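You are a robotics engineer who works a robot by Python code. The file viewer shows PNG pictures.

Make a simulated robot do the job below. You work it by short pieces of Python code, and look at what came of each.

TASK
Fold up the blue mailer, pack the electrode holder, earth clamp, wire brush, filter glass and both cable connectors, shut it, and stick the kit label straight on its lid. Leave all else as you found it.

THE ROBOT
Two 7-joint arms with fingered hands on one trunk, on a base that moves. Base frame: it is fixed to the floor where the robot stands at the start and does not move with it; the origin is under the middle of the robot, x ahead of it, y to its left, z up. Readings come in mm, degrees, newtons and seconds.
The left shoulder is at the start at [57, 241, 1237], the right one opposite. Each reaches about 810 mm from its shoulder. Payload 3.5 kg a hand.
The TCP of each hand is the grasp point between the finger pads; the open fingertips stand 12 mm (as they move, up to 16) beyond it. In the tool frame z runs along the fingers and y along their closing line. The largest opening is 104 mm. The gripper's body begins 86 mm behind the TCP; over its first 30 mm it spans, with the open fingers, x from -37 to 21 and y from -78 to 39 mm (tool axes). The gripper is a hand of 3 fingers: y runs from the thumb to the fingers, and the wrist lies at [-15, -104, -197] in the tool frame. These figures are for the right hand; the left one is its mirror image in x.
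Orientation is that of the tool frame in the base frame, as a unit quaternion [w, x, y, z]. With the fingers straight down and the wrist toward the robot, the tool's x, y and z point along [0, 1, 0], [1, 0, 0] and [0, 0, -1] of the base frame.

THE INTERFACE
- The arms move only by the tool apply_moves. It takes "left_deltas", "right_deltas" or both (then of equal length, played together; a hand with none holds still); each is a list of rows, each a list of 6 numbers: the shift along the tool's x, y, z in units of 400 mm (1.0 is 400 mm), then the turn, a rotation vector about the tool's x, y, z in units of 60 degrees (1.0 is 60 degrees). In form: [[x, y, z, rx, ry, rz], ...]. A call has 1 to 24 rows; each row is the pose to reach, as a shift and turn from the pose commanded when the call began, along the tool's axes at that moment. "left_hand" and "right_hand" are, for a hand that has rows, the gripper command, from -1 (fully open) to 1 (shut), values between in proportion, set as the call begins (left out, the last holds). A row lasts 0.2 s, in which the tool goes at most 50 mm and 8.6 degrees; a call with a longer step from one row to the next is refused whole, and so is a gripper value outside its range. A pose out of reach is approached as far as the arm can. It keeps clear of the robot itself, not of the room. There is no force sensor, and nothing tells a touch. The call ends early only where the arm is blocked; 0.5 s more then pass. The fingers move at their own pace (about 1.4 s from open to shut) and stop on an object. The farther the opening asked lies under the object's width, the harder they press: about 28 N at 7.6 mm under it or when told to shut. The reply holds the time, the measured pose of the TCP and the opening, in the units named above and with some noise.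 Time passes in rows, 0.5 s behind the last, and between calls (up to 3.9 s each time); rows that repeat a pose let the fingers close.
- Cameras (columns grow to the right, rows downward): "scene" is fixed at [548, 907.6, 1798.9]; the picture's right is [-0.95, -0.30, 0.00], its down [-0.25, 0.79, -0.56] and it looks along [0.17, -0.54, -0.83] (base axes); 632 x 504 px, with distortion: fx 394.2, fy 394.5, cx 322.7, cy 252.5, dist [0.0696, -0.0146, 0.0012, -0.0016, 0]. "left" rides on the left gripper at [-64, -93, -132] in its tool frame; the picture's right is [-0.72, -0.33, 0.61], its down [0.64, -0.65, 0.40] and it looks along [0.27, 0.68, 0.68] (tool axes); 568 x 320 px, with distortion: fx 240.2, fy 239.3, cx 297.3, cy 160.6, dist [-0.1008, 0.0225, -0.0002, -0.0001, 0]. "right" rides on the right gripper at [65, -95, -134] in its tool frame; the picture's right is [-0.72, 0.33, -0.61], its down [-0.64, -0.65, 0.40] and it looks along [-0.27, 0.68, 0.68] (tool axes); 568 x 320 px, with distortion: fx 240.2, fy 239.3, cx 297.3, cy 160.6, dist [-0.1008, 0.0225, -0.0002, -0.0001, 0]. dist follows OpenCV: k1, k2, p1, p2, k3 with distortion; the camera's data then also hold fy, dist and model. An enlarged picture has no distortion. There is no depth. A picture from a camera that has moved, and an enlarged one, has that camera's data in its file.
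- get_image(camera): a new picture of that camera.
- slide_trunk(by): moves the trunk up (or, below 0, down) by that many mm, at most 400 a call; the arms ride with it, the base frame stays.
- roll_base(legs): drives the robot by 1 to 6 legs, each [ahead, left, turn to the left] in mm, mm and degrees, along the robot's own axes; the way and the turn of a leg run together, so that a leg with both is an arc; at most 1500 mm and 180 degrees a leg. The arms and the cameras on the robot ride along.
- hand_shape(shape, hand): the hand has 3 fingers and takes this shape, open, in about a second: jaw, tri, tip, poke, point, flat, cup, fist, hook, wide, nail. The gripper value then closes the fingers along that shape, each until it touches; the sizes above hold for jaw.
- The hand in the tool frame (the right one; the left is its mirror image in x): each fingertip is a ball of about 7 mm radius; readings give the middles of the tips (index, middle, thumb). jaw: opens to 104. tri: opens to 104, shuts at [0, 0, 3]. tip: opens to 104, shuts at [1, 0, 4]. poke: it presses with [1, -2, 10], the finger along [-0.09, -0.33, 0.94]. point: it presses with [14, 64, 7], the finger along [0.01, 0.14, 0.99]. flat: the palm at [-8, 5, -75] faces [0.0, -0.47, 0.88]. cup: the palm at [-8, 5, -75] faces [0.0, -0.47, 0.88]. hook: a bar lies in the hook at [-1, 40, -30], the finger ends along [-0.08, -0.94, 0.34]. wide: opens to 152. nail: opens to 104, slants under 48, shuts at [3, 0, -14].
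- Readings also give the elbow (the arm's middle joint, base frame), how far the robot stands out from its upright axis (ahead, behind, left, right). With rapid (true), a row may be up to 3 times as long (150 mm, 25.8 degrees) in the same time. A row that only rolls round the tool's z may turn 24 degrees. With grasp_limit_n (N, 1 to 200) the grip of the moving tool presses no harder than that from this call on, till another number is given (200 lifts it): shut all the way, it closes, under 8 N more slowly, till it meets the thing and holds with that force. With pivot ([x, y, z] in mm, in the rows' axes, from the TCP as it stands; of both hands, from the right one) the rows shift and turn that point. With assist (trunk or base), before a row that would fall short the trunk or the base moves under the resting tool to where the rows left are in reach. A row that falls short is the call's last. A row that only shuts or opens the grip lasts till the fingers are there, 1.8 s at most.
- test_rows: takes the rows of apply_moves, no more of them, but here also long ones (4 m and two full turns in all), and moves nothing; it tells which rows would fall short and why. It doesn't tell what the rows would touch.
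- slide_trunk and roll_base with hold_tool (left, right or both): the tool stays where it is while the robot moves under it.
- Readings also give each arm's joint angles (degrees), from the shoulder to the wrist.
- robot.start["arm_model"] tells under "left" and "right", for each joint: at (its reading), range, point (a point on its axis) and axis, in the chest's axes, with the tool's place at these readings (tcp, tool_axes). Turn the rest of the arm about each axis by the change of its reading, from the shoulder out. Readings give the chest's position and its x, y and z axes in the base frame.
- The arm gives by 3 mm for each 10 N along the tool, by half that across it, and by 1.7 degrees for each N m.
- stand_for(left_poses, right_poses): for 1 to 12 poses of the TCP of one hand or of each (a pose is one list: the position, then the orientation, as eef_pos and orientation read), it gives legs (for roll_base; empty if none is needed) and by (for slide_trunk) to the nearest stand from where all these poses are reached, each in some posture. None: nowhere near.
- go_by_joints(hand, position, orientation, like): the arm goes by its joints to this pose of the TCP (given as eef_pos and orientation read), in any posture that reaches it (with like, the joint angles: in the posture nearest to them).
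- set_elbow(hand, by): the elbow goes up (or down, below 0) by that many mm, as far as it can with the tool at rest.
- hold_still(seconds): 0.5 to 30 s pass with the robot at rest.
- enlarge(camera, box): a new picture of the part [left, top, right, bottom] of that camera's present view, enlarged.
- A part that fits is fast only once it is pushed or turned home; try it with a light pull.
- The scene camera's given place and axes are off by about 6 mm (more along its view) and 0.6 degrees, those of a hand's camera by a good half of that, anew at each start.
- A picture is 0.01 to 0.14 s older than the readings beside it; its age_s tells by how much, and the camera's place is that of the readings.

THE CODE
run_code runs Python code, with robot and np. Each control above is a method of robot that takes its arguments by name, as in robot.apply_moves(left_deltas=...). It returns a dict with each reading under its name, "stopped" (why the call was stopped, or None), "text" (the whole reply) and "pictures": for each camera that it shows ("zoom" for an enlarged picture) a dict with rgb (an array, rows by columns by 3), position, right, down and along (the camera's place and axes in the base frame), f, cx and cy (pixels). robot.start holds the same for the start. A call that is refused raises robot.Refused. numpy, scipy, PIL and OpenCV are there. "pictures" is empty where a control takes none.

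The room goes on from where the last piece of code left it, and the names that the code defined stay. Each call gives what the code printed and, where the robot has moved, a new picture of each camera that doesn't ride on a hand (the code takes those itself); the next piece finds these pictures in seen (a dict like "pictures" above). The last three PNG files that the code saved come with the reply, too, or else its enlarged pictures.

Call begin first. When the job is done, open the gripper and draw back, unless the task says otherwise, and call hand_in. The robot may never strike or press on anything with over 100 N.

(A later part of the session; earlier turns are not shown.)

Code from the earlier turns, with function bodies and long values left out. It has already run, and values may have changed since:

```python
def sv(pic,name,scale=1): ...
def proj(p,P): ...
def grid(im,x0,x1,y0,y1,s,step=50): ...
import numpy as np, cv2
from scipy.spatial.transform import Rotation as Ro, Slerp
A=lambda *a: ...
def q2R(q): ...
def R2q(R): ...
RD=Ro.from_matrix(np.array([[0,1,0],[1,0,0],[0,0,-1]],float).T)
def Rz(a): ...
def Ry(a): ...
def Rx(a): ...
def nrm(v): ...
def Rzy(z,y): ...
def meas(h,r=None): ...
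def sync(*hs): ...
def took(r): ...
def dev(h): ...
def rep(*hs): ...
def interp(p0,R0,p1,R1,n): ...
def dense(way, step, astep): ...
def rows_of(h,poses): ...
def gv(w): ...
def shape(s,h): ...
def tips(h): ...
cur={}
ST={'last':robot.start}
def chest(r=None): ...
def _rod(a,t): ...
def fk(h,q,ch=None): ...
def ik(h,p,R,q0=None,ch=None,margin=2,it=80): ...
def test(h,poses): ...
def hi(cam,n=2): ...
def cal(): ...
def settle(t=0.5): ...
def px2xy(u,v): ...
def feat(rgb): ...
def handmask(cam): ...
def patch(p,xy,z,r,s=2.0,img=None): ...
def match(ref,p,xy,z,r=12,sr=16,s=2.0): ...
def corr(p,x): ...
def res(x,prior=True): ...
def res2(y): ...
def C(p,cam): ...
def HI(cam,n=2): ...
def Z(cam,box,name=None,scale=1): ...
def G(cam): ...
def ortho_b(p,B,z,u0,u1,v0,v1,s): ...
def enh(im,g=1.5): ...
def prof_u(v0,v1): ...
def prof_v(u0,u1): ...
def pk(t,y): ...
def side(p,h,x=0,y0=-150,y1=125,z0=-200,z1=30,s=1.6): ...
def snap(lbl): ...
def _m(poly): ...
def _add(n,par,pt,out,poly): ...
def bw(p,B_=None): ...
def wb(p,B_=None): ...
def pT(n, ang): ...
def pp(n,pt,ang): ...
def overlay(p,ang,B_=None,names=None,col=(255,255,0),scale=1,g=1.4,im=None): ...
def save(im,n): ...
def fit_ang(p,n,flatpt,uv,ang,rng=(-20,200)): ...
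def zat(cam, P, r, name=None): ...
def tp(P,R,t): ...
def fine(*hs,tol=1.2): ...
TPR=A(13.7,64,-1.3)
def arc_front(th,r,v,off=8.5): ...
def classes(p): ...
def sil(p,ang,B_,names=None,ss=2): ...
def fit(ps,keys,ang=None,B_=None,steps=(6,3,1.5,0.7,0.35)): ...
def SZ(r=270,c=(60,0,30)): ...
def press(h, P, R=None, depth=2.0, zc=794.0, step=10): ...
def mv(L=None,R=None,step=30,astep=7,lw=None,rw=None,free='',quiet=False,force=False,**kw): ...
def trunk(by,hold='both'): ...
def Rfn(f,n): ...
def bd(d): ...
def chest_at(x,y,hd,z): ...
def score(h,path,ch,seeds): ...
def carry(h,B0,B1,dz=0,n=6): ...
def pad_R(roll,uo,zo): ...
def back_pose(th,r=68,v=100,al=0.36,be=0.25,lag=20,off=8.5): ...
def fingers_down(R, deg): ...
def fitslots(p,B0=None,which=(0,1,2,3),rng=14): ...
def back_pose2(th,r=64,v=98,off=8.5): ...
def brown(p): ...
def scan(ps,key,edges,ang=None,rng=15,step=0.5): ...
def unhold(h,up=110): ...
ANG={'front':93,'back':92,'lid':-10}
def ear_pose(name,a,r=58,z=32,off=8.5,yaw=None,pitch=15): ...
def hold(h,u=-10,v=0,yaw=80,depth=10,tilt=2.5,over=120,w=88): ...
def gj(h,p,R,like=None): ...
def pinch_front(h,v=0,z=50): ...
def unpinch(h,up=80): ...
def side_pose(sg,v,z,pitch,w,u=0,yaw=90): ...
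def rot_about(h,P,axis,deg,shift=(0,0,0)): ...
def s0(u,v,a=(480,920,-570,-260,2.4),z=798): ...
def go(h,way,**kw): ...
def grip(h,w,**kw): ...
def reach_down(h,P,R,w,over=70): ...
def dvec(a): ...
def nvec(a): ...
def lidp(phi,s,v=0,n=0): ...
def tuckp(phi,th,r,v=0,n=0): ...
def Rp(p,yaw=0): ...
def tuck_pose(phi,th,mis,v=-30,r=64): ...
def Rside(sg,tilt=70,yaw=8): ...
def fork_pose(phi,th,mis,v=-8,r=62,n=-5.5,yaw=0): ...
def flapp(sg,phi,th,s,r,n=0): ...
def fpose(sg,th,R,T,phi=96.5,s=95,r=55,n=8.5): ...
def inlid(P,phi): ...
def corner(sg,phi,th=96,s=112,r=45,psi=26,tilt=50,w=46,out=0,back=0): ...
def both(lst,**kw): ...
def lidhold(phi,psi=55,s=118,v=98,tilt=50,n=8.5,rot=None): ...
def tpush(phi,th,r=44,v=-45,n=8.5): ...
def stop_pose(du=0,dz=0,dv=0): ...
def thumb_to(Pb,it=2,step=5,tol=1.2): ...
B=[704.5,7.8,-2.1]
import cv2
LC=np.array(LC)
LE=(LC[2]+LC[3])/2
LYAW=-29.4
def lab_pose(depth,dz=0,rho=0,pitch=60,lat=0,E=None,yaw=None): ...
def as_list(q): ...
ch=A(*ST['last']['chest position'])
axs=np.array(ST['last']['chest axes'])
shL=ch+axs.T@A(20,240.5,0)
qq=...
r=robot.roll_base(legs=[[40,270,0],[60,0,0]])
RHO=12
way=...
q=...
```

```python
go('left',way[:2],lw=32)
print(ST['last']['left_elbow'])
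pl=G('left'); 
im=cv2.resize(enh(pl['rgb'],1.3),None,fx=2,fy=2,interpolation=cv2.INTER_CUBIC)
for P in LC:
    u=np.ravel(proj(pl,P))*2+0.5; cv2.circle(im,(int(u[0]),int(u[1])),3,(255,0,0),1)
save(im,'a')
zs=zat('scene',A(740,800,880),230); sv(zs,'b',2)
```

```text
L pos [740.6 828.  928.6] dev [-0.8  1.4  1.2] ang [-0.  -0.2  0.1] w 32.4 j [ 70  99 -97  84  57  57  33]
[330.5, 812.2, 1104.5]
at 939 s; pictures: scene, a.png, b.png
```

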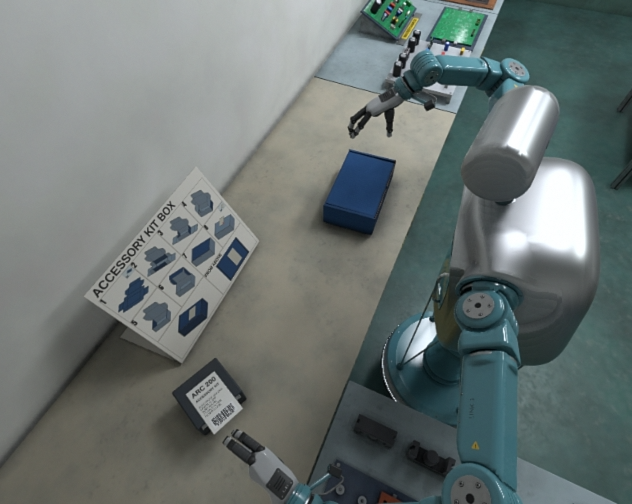

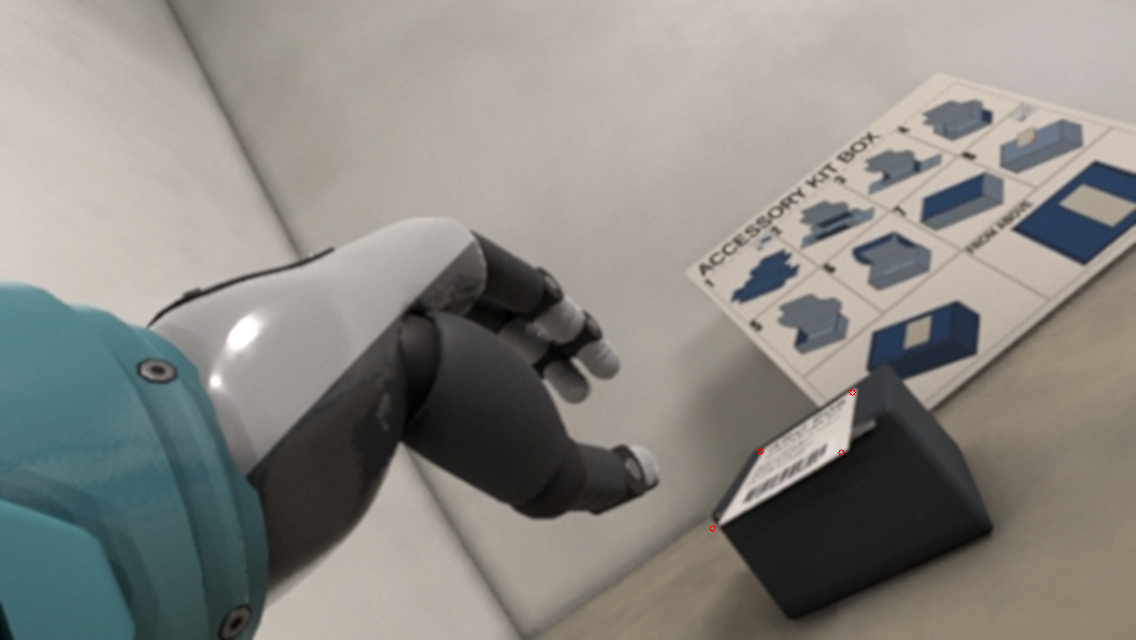

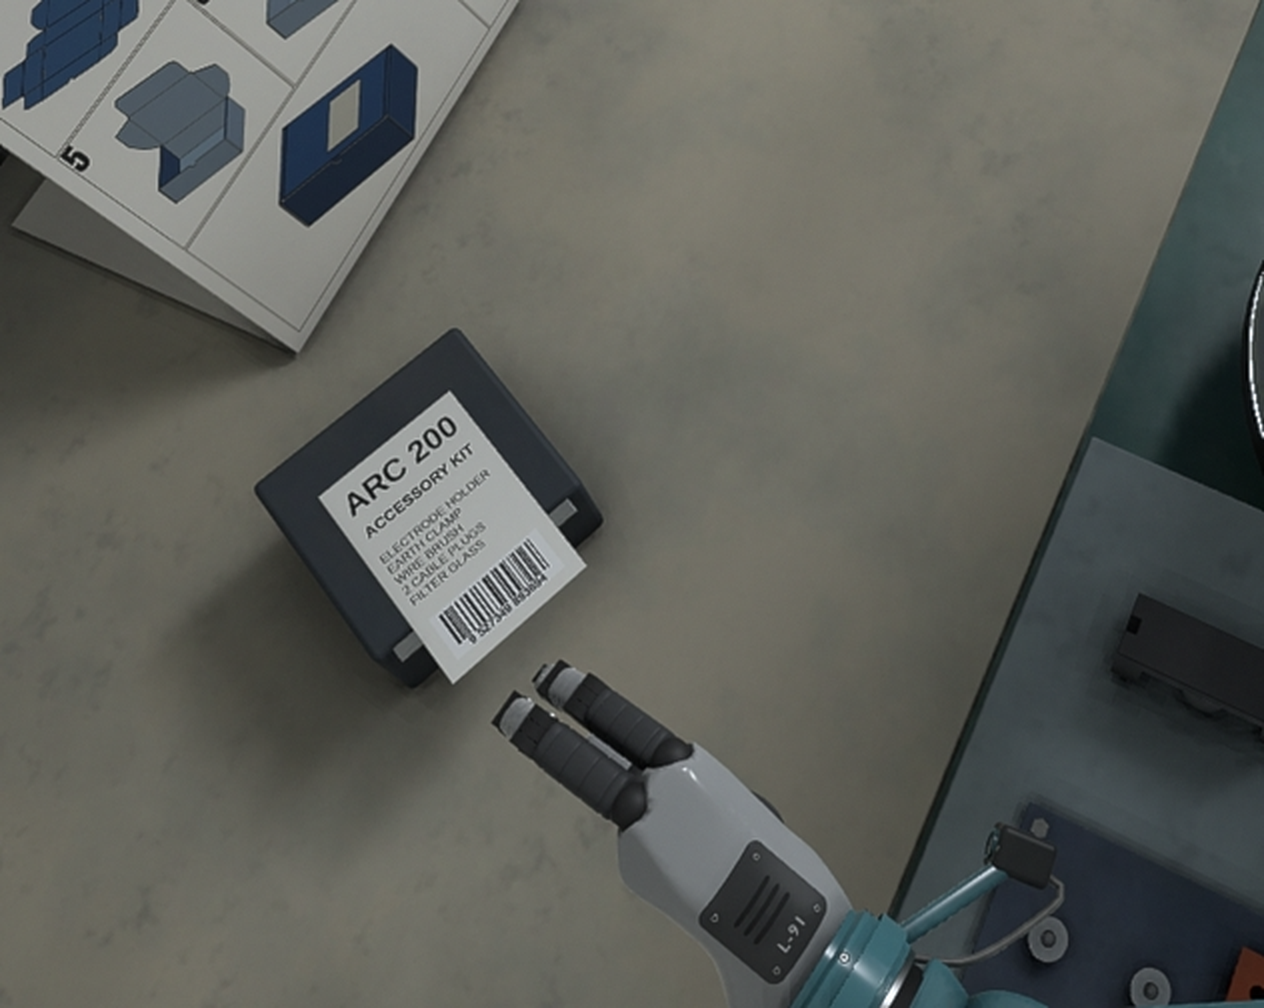

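```python
ZL2=zat('left',A(840,770,835),70)
im=cv2.resize(enh(ZL2['rgb'],1.3),None,fx=2,fy=2,interpolation=cv2.INTER_CUBIC)
for P in list(LC)+[A(802.1,727.3,780)]:
    u=np.ravel(proj(ZL2,P))*2+0.5; cv2.circle(im,(int(u[0]),int(u[1])),3,(255,0,0),1); print(u)
save(im,'a')
zs=zat('scene',A(770,810,900),70)
im=cv2.resize(enh(zs['rgb'],1.6),None,fx=2,fy=2,interpolation=cv2.INTER_CUBIC)
for P in tips('left'):
    u=np.ravel(proj(zs,P))*2+0.5; u2=np.ravel(proj(zs,P+A(7,0,0)))*2+0.5; cv2.circle(im,(int(u[0]),int(u[1])),int(np.linalg.norm(u2-u)),(255,0,0),1)
save(im,'b')
```

```text
[401. 214.]
[605.4  85.3]
[583.6 220.2]
[297.4 382.5]
[955.6 427.9]
at 939 s; pictures: a.png, b.png
```

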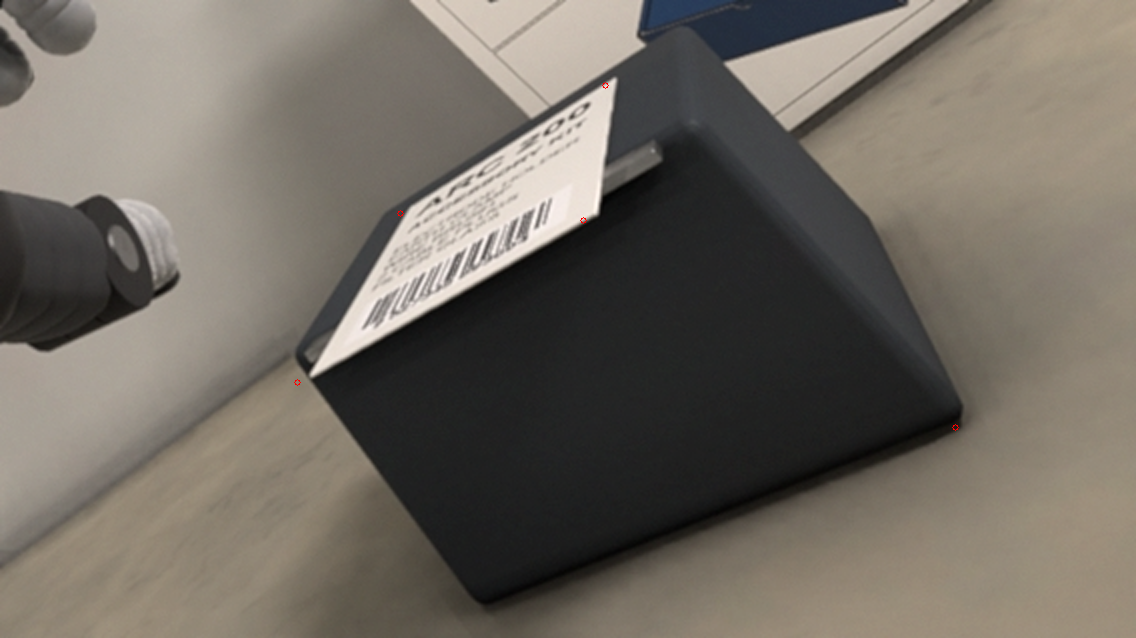

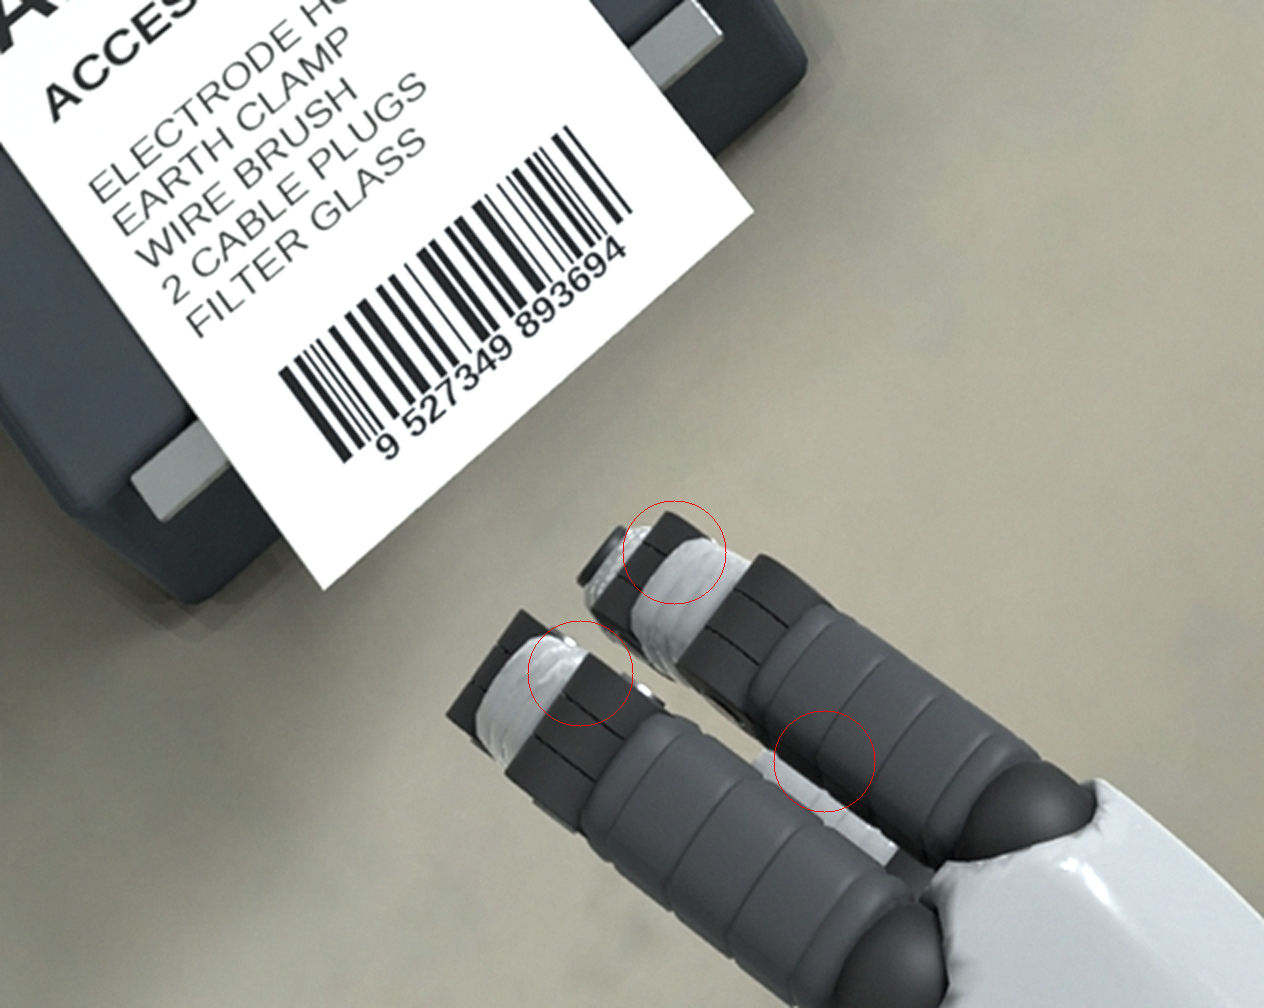

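```python
from scipy.optimize import least_squares
obs=np.array([(407,207),(616,78),(597,214),(311,376)])
def res(x): return np.concatenate([np.ravel(proj(ZL2,P+x[:3]))*2+0.5-o for P,o in zip(LC,obs)])
r=least_squares(res,np.zeros(3)); print(r.x,r.fun)
r2=least_squares(lambda x:res(A(x[0],x[1],0)),np.zeros(2)); print(r2.x,r2.fun)
OFF=A(0.0,-4.0,0.3) if False else r.x*A(1,1,1)
E2=LE+OFF
print(E2)
```

```text
[-0.4 -3.1 -0.3] [ 2.4  2.  -1.   1.6  0.8 -2.  -1.9 -0.3]
[-1.4 -3. ] [ 2.   1.7 -0.8  0.9  1.  -2.5 -2.9 -0.1]
[800.9 791.6 855.4]
at 939 s; pictures: none, as the robot has not moved
```

```python
E2=LE+A(-0.7,-3.1,0)
go('left',[lab_pose(-48,15,RHO,E=E2),lab_pose(-30,1.5,RHO,E=E2)],step=15); sync('left')
def inlab(P): return np.round(Rz(-LYAW).apply(P-E2),1)
print([inlab(t) for t in tips('left')])
sv(G('left'),'a',2)
go('left',lab_pose(11,1.0,RHO,E=E2),step=7)
print([inlab(t) for t in tips('left')])
sv(G('left'),'b',2)
sv(zat('scene',A(810,790,860),90),'c',1)
```

```text
L pos [771.9 806.7 858.5] dev [ 0.7  0.4 -0.4] ang [-0.  -0.2  0. ] w 32.4 j [  66   86 -101   75   65   62   25]
[array([-17. ,  -3.8,  20.7]), array([-20.7,  13.5,  21.4]), array([-41.2,  -2.1, -18.9])]
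L pos [807.6 786.7 858.6] dev [0.7 0.6 0.2] ang [-0.1 -0.2  0.1] w 32.4 j [ 67  82 -99  74  65  57  24]
[array([23.9, -3.6, 20.9]), array([20.2, 13.6, 21.5]), array([ -0.2,  -2.1, -18.8])]
at 942 s; pictures: scene, a.png, b.png, c.png
```

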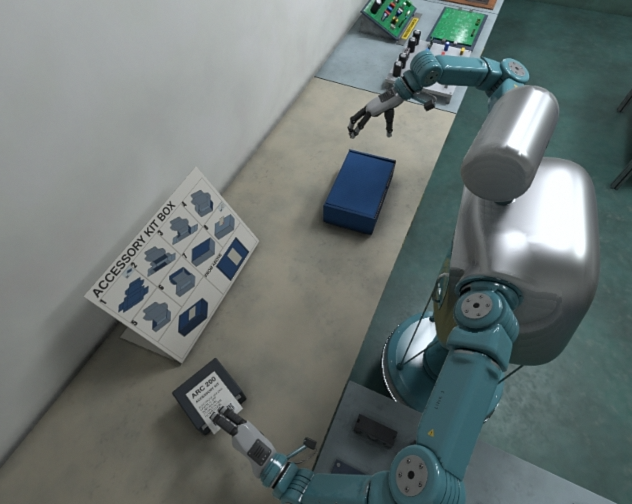

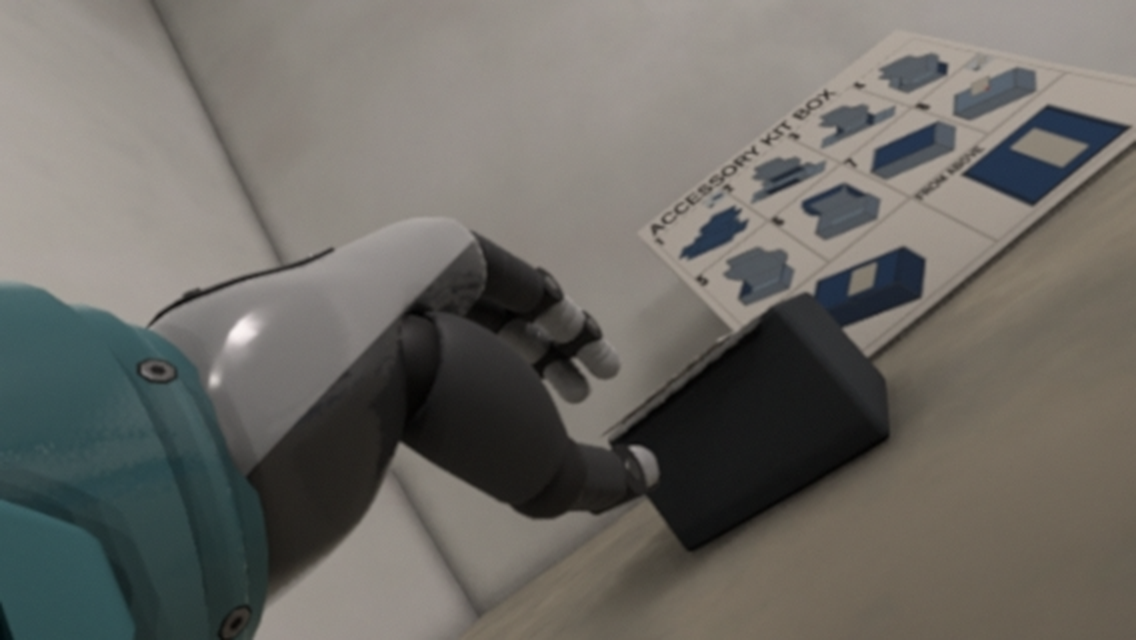

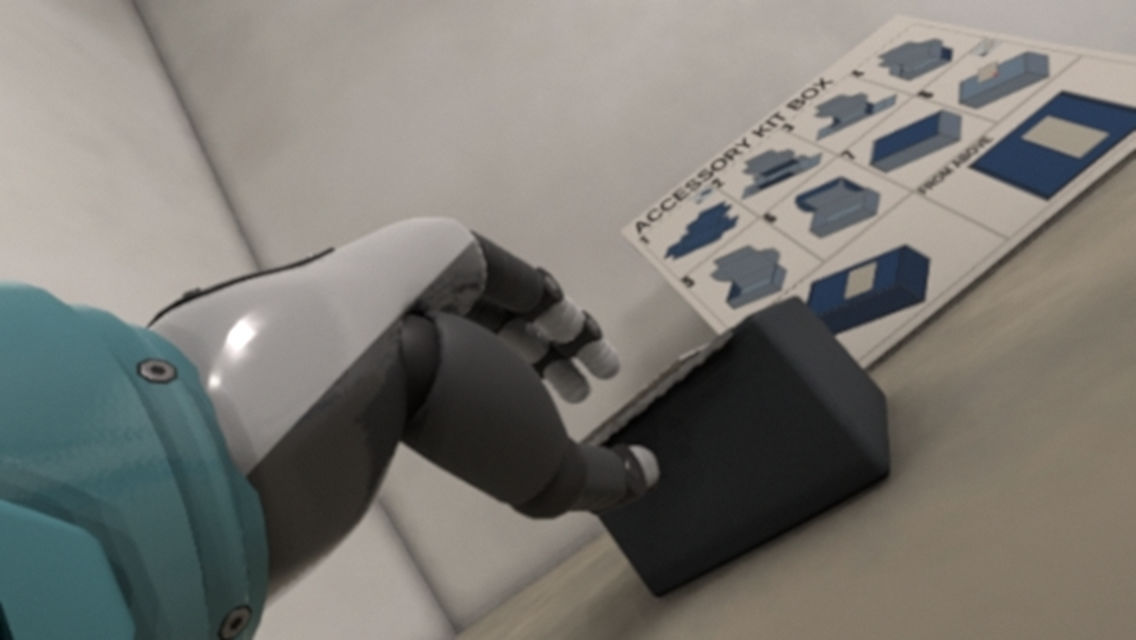

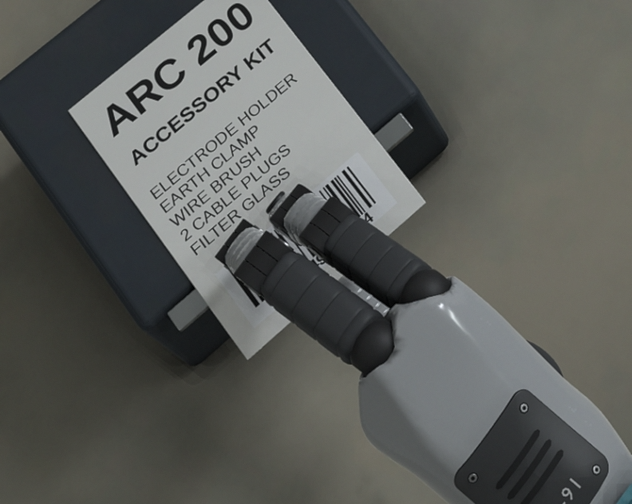

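```python
go('left',lab_pose(13.5,1.0,RHO,E=E2),step=3,lw=12,quiet=True); settle(0.5)
print([inlab(t) for t in tips('left')])
grip('left',0,grasp_limit_n=10); settle(0.8)
rep('left'); print([inlab(t) for t in tips('left')], ST['last']['left_fingertips'])
sv(zat('left',A(815,785,855),45),'a',2)
sv(zat('scene',A(830,780,860),100),'b',1)
```

```text
[array([18.7, -5.5,  6.9]), array([14.8, 11.7,  9.6]), array([ 7.4, -1.7, -3.8])]
L pos [809.8 784.4 858.8] dev [ 0.7 -0.5  0.4] ang [-0.1 -0.5  0.1] w 2.2 j [ 67  82 -98  74  65  57  24]
L pos [809.9 785.9 857.9] dev [ 0.8  1.  -0.5] ang [-0.1 -0.4  0.1] w 2.2 j [ 67  82 -98  74  65  57  24]
[array([17.8, -5.3,  5.8]), array([14.2, 12.6,  6.7]), array([ 8.9, -1.1, -5.8])] [[-6.3, 5.9, 3.1], [12.0, 6.8, 2.9], [-0.3, -8.1, 2.1]]
at 945 s; pictures: scene, a.png, b.png
```

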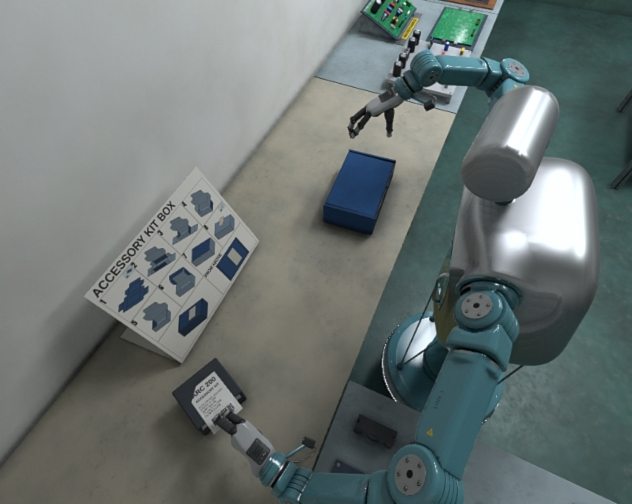

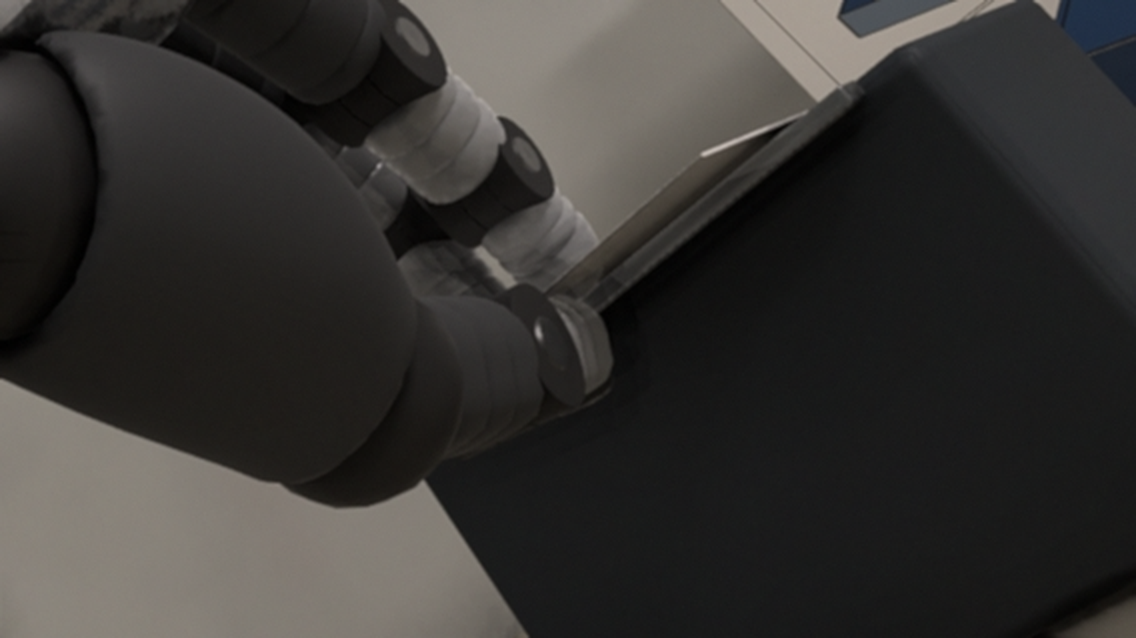

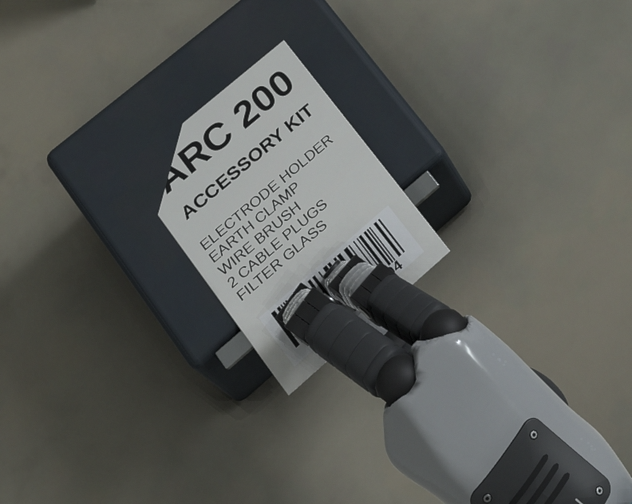

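```python
go('left',[lab_pose(13.5,8,RHO,E=E2,pitch=61),lab_pose(13,20,RHO,E=E2,pitch=66)],step=4,astep=2)
sv(zat('left',A(830,775,865),70),'a',2)
sv(zat('scene',A(830,780,860),100),'b',1)
```

```text
L pos [807.9 785.9 876.5] dev [-0.6  0.7 -0.6] ang [-0.   0.1  0.3] w 2.2 j [ 66  82 -98  74  68  62  22]
at 947 s; pictures: scene, a.png, b.png
```

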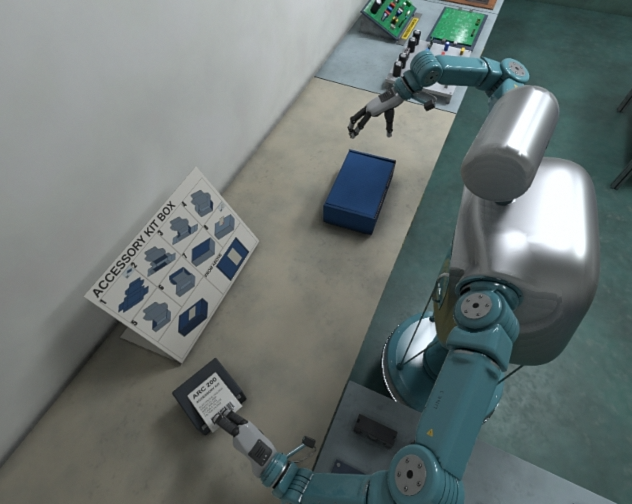

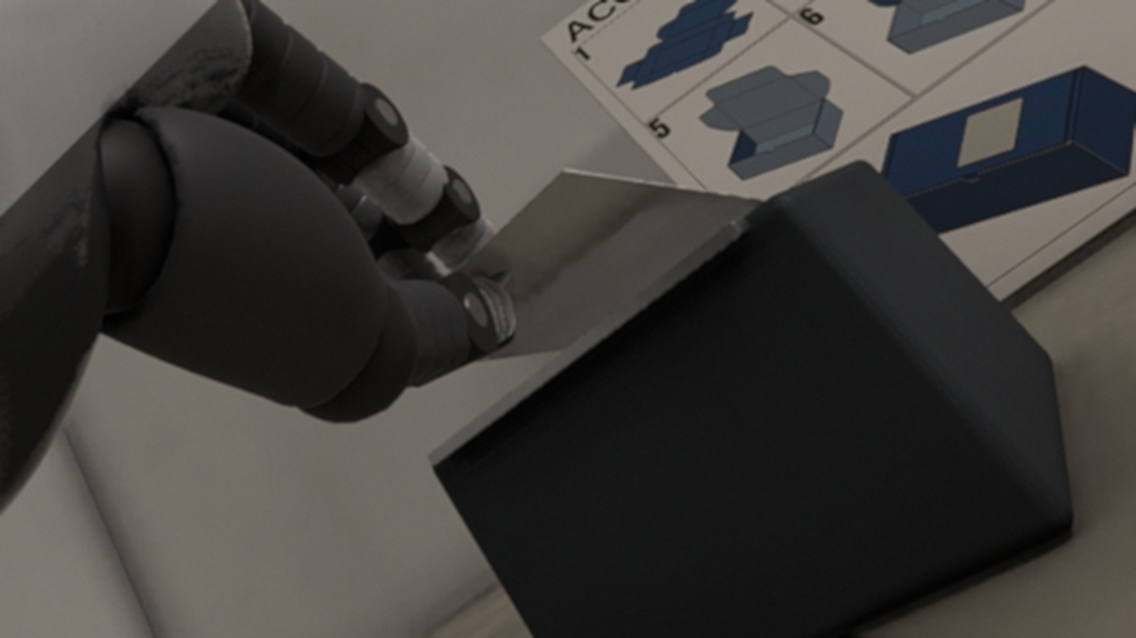

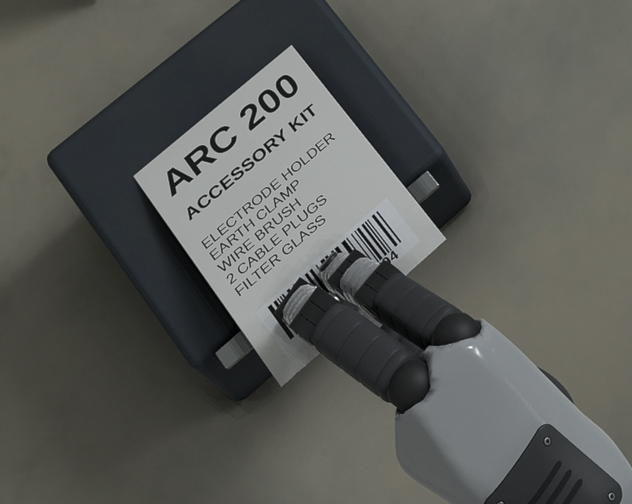

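```python
go('left',[lab_pose(10,45,RHO,E=E2,pitch=70),lab_pose(-5,90,RHO,E=E2,pitch=72)],step=8,astep=3)
settle(0.5)
P0=meas('left')[0]
ZLa=zat('left',P0+A(45,-25,-5),80); sv(ZLa,'a',2)
ZSa=zat('scene',P0+A(45,-25,-5),90); sv(ZSa,'b',2)
PA=meas('left')
```

```text
L pos [793.  794.1 946.3] dev [ 0.3  0.  -0.4] ang [0.  0.1 0.1] w 2.1 j [ 67  89 -93  81  67  63  24]
at 950 s; pictures: scene, a.png, b.png
```

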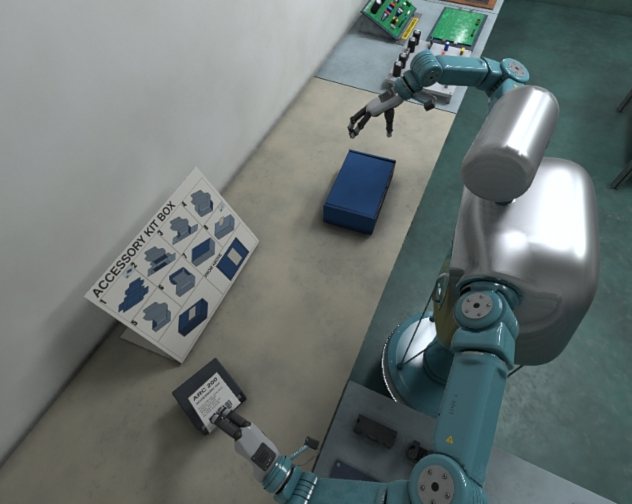

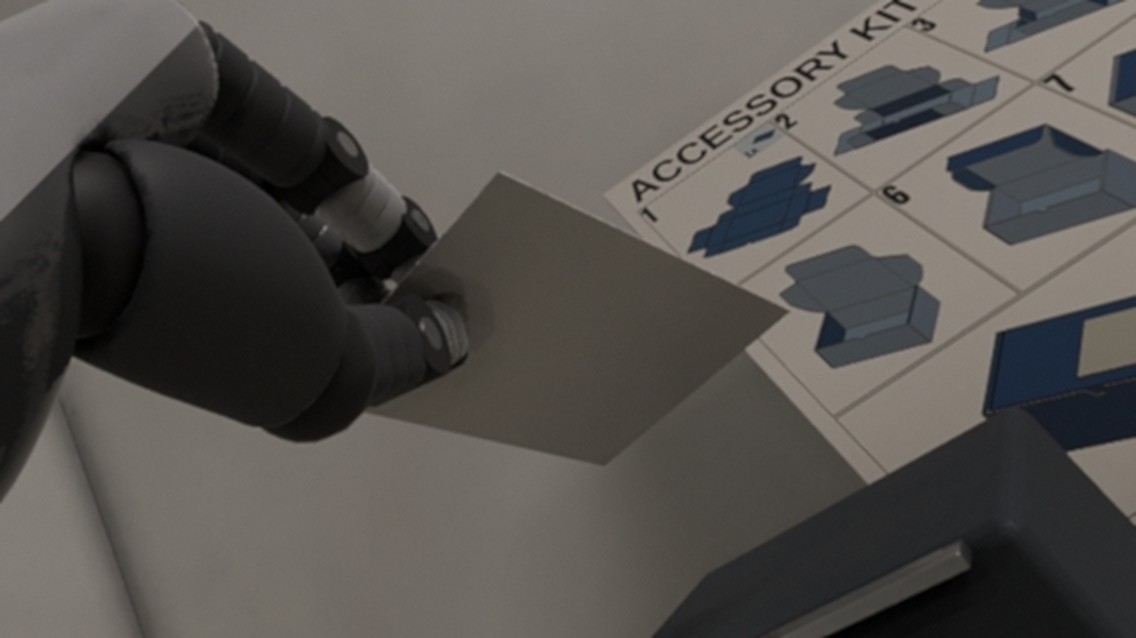

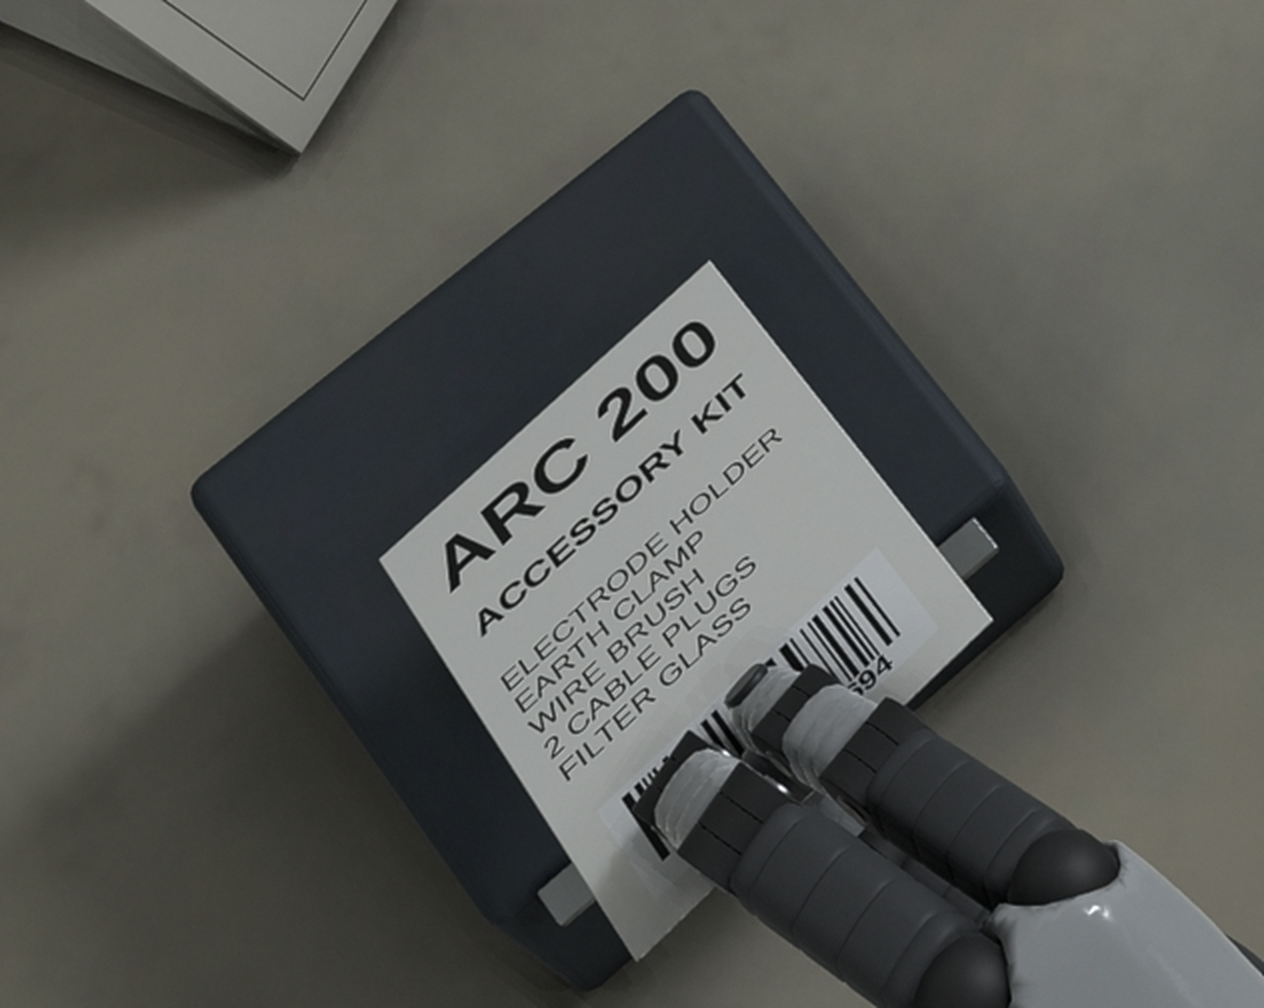

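```python
LM=np.array([[57,38,0],[57,-38,0],[-57,-38,0],[-57,38,0]],float) # TL,TR,BR,BL ; x to the top, z up
def lab_fit(obs,P0,R0):
    def res(x):
        R=Ro.from_rotvec(x[3:])*R0; out=[]
        for pic,off,pts in obs:
            for i,uv in pts.items():
                out+=list(np.ravel(proj(pic,P0+x[:3]+R.apply(LM[i])-off))*2+0.5-np.array(uv))
        return np.array(out)
    r=least_squares(res,np.zeros(6),x_scale=[1,1,1,.01,.01,.01])
    return P0+r.x[:3],Ro.from_rotvec(r.x[3:])*R0,r.fun
O=A(-0.7,-3.1,0)
Pl,Rl,f=lab_fit([(ZLa,A(0,0,0),{2:(500,172),1:(790,311),0:(605,465)}),(ZSa,O,{0:(380,559),1:(710,261),2:(993,619),3:(637,960)})],PA[0]+A(40,-22,-15),Rz(-29)*Ry(20))
print(Pl,Rl.as_euler('ZYX',degrees=True),np.round(f,1))
PT=PA[1].inv().apply(Pl-PA[0]); RTl=PA[1].inv()*Rl
print('in tool',PT,RTl.as_matrix().round(3))
print('tips in label frame',[np.round(Rl.inv().apply(t-Pl),1) for t in tips('left')])
save(ZLa['rgb'],'a')
```

```text
[829.2 773.2 927.7] [-29.9  24.5  -4.8] [-1.2  0.2 -0.4  1.1 -2.7  3.4 -0.6 -1.3  1.  -2.   1.1 -0.3 -0.2 -0.1]
in tool [-8.7 -5.1 44.6] [[-0.2  1.  -0. ]
 [-0.1 -0.   1. ]
 [ 1.   0.2  0.1]]
tips in label frame [array([-41.3,  -5.7,   5.6]), array([-45.4,  11.1,   5.9]), array([-44.1,   0.1,  -6. ])]
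at 950 s; pictures: a.png
```

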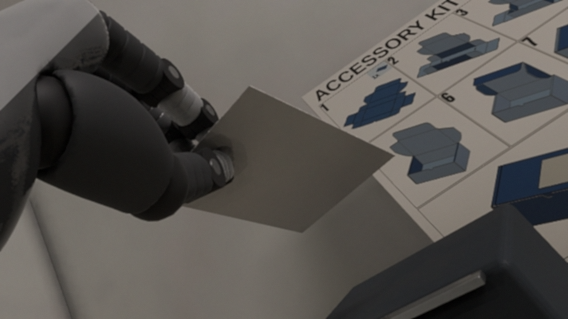

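```python
r=robot.roll_base(legs=[[-70,0,0],[-55,-280,0]]); took(r); sync('left','right'); print(r['stopped'], r['robot x, y, heading'])
LT=(PT,RTl)
def place_pose(alpha=24,dz=0,du=0,dv=0,dyaw=0,roll=0):
    Rl=Rz(B[2]+dyaw)*Ry(alpha)*Rx(roll)
    far=bw(A(56.5+du,-20.5+dv,84.2+dz))
    Pl=far-Rl.apply([57,0,0])
    R=Rl*LT[1].inv()
    return (Pl-R.apply(LT[0]),R)
q=place_pose(); print(q[0], q[0]+q[1].apply([15,-104,-197]), q[1].as_matrix().round(2))
p,R=cur['left']
way=[(A(700,330,980),Rz(-8)*Ry(-72)*RD),(A(690,150,990),Rz(0)*Ry(-72)*RD),place_pose(dz=60),place_pose(dz=0)]
print(test('left',way))
q=np.array(ST['last']['left_joint angles'])
for p,R in way:
    q,e=ik('left',p,R,q0=q); print(np.round(q),round(e,2))
sv(G('left'),'a',2)
```

```text
None [112.9, -1.1, -1.2]
[666.3 -11.6 905.7] [447.4 -25.6 863.8] [[-0.1  0.3  0.9]
 [ 1.  -0.   0.2]
 [ 0.1  1.  -0.3]]
every row is in reach
left fingertips at the last pose, as now bent (base frame): [[672.0, -16.0, 908.0], [669.0, -1.0, 910.0], [666.0, -10.0, 898.0]]
[ 72.  82. -90. 120. 112.  55. -41.] 0.01
[ 72.  48. -89. 129. 130.  85. -84.] 0.0
[  68.   10.  -92.  108.  123.  104. -103.] 0.03
[ 63.   9. -96.  99. 120. 103. -94.] 0.07
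at 953 s; pictures: scene, a.png
```

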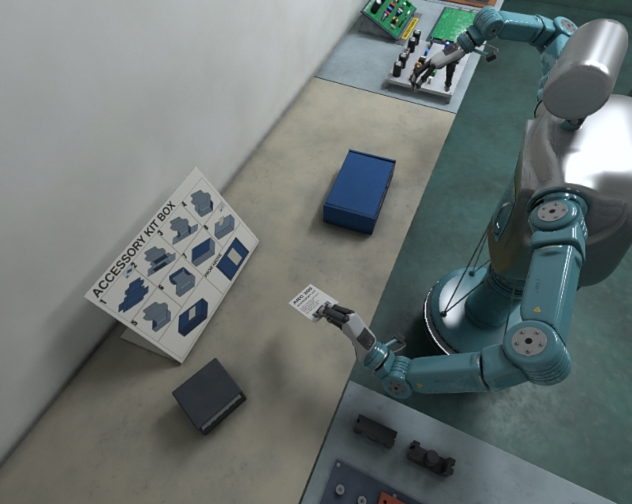

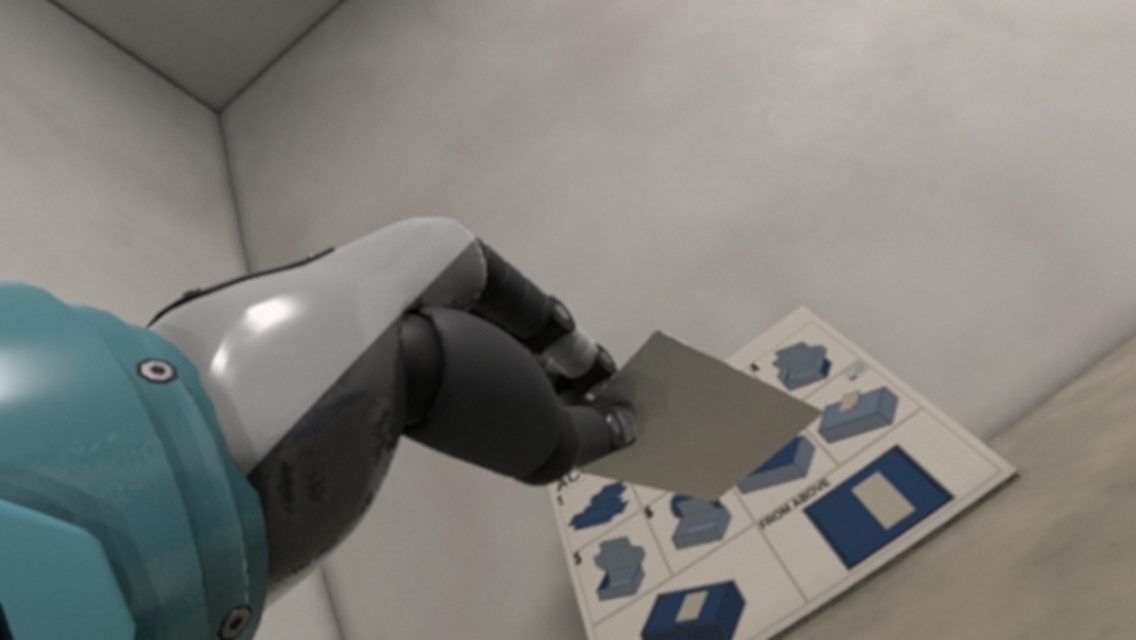

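```python
BW=list(B)   # box pose in the world (scene) frame
zs0=zat('scene',bw(A(0,0,60)),190)
ANG.update(lid=91,tuck=90,back=90,front=89,dl=90,dr=90)
_,BW=fit([zs0],['x','y','yaw'],steps=(2,1,0.5,0.25)); print(BW)
go('left',way[:3],step=25,astep=5)
shape('point','right')
RF=Rz(B[2]+80)*Ry(-8)*RD
def rtip(u,v,z): return tp(bw(A(u,v,z)),RF,TPR)
print(test('right',[rtip(40,-150,170),rtip(45,-20,130),rtip(45,-20,95)]))
go('right',rtip(40,-130,170))
pr=G('right'); pl=G('left'); zs=zat('scene',bw(A(0,0,100)),190)
save(overlay(pr,ANG,scale=2),'a'); save(overlay(pl,ANG,scale=2),'b'); save(overlay(zs,ANG,BW,scale=2),'c')
```

```text
[704.0, 7.05, -2.1]
L pos [663.7 -12.2 965.1] dev [-2.6 -0.6 -0.6] ang [-0.2  0.2 -0.3] w 0.7 j [  62   10  -86  108  118   98 -106]
every row is in reach
right fingertips at the last pose, as now bent (base frame): [[749.0, -18.0, 871.0], [755.0, -95.0, 915.0], [738.0, -47.0, 896.0]]
R pos [ 740.8 -190.4  940.2] dev [ 0.9 -2.2  0.4] ang [-0.1  0.2  0.1] w 0.1 j [110  37 -99  63 137 -64 -64]
at 962 s; pictures: scene, a.png, b.png, c.png
```

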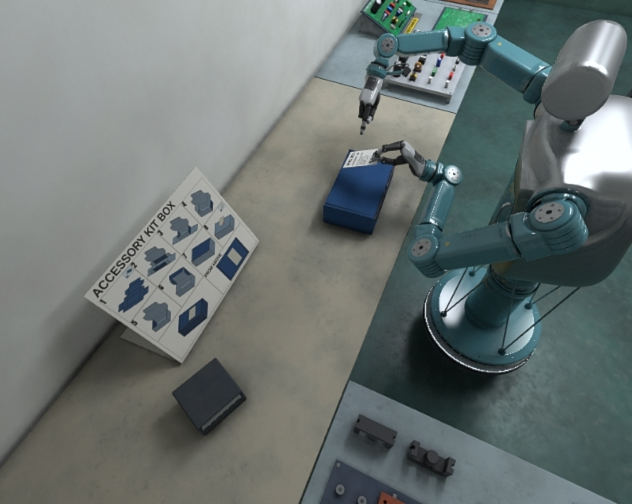

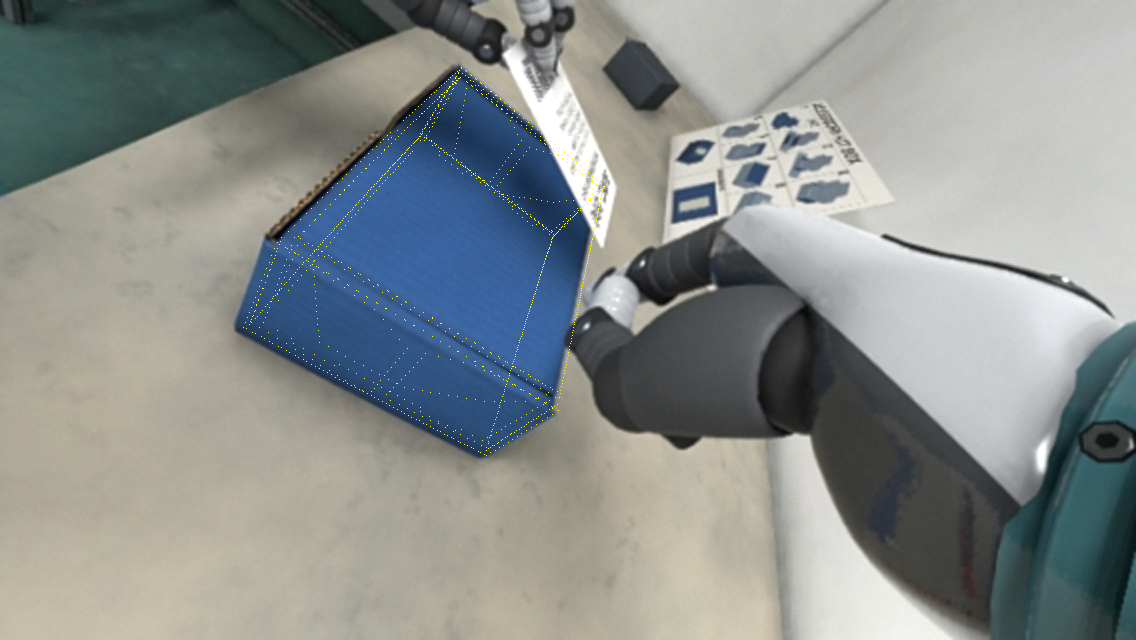

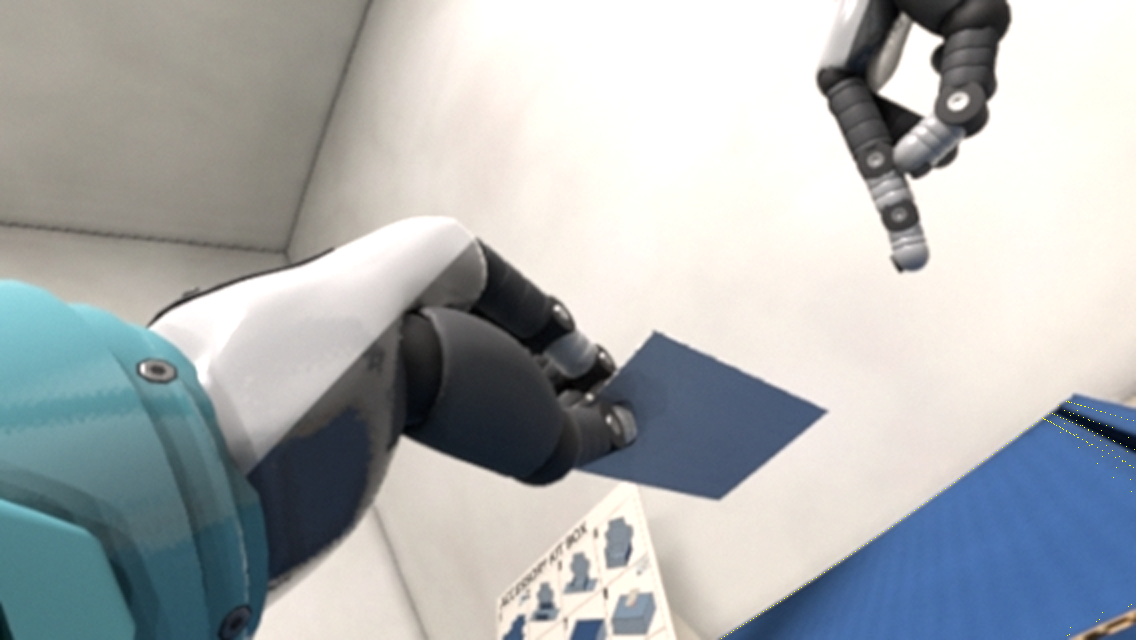

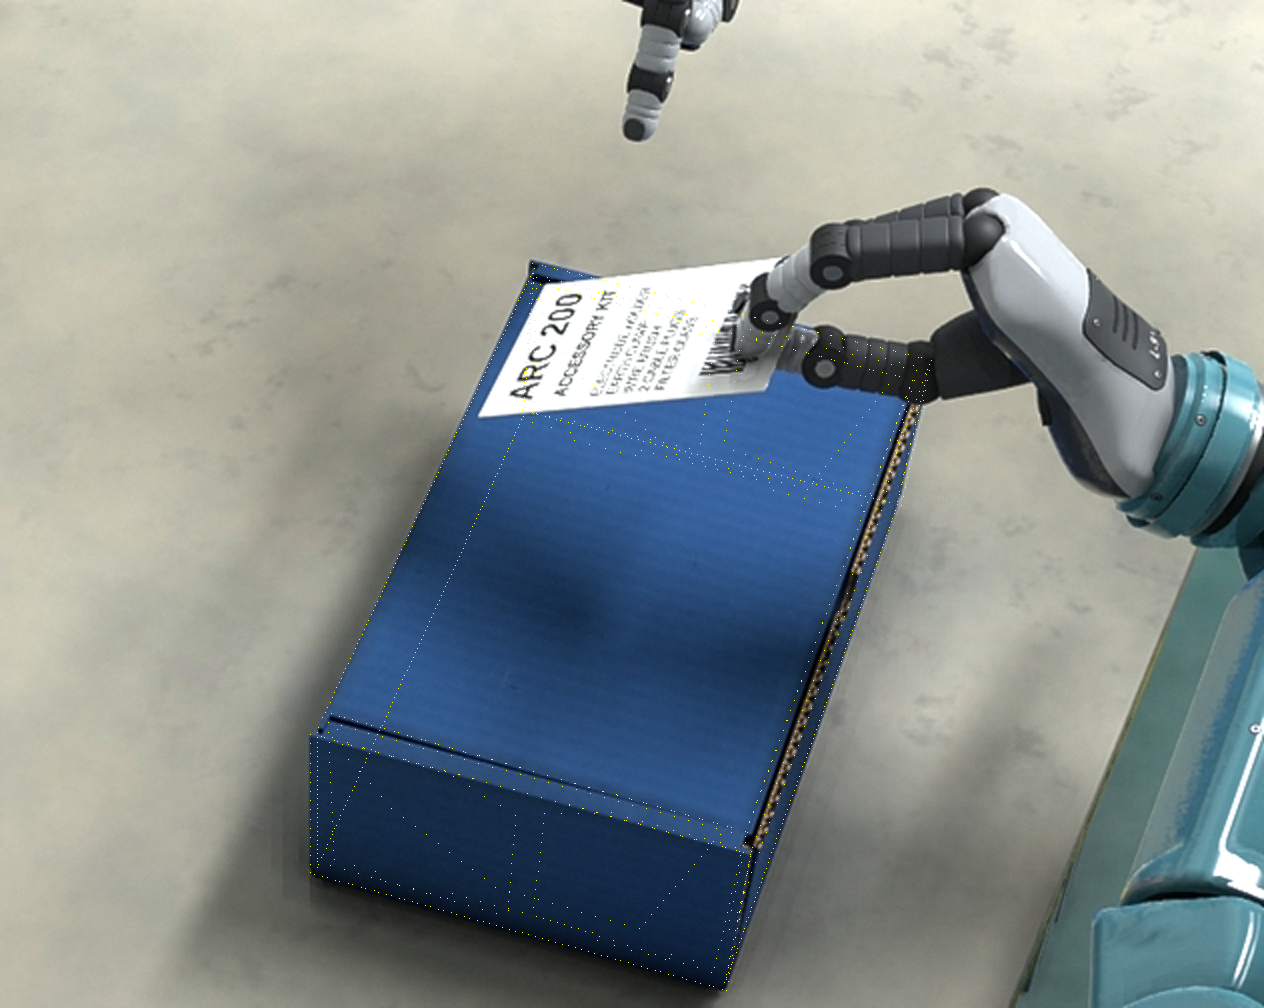

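```python
zrb=zat('right',bw(A(0,0,70)),150)
_,BR=fit([zrb,pr],['x','y','yaw'],steps=(2,1,0.5,0.25)); print('robot frame',BR,'world',BW)
Pq=meas('left'); Pl=Pq[0]+Pq[1].apply(LT[0]); Rl=Pq[1]*LT[1]
ZR1=zat('right',Pl,70); ZS1=zat('scene',Pl,75); ZL1=zat('left',Pl,70)
for n,z in zip('abc',(ZR1,ZS1,ZL1)):
    im=cv2.resize(z['rgb'],None,fx=2,fy=2,interpolation=cv2.INTER_CUBIC)
    print([np.round(np.ravel(proj(z,Pl+Rl.apply(m)))*2+0.5) for m in LM])
    save(im,n)
```

```text
robot frame [703.0, 3.8, -2.4] world [704.0, 7.05, -2.1]
[array([684., 471.]), array([657., 619.]), array([407., 139.]), array([492.,  51.])]
[array([219., 720.]), array([374., 388.]), array([1074.,  310.]), array([934., 655.])]
[array([592., 425.]), array([791., 258.]), array([479., 108.]), array([264., 351.])]
at 962 s; pictures: a.png, b.png, c.png
```

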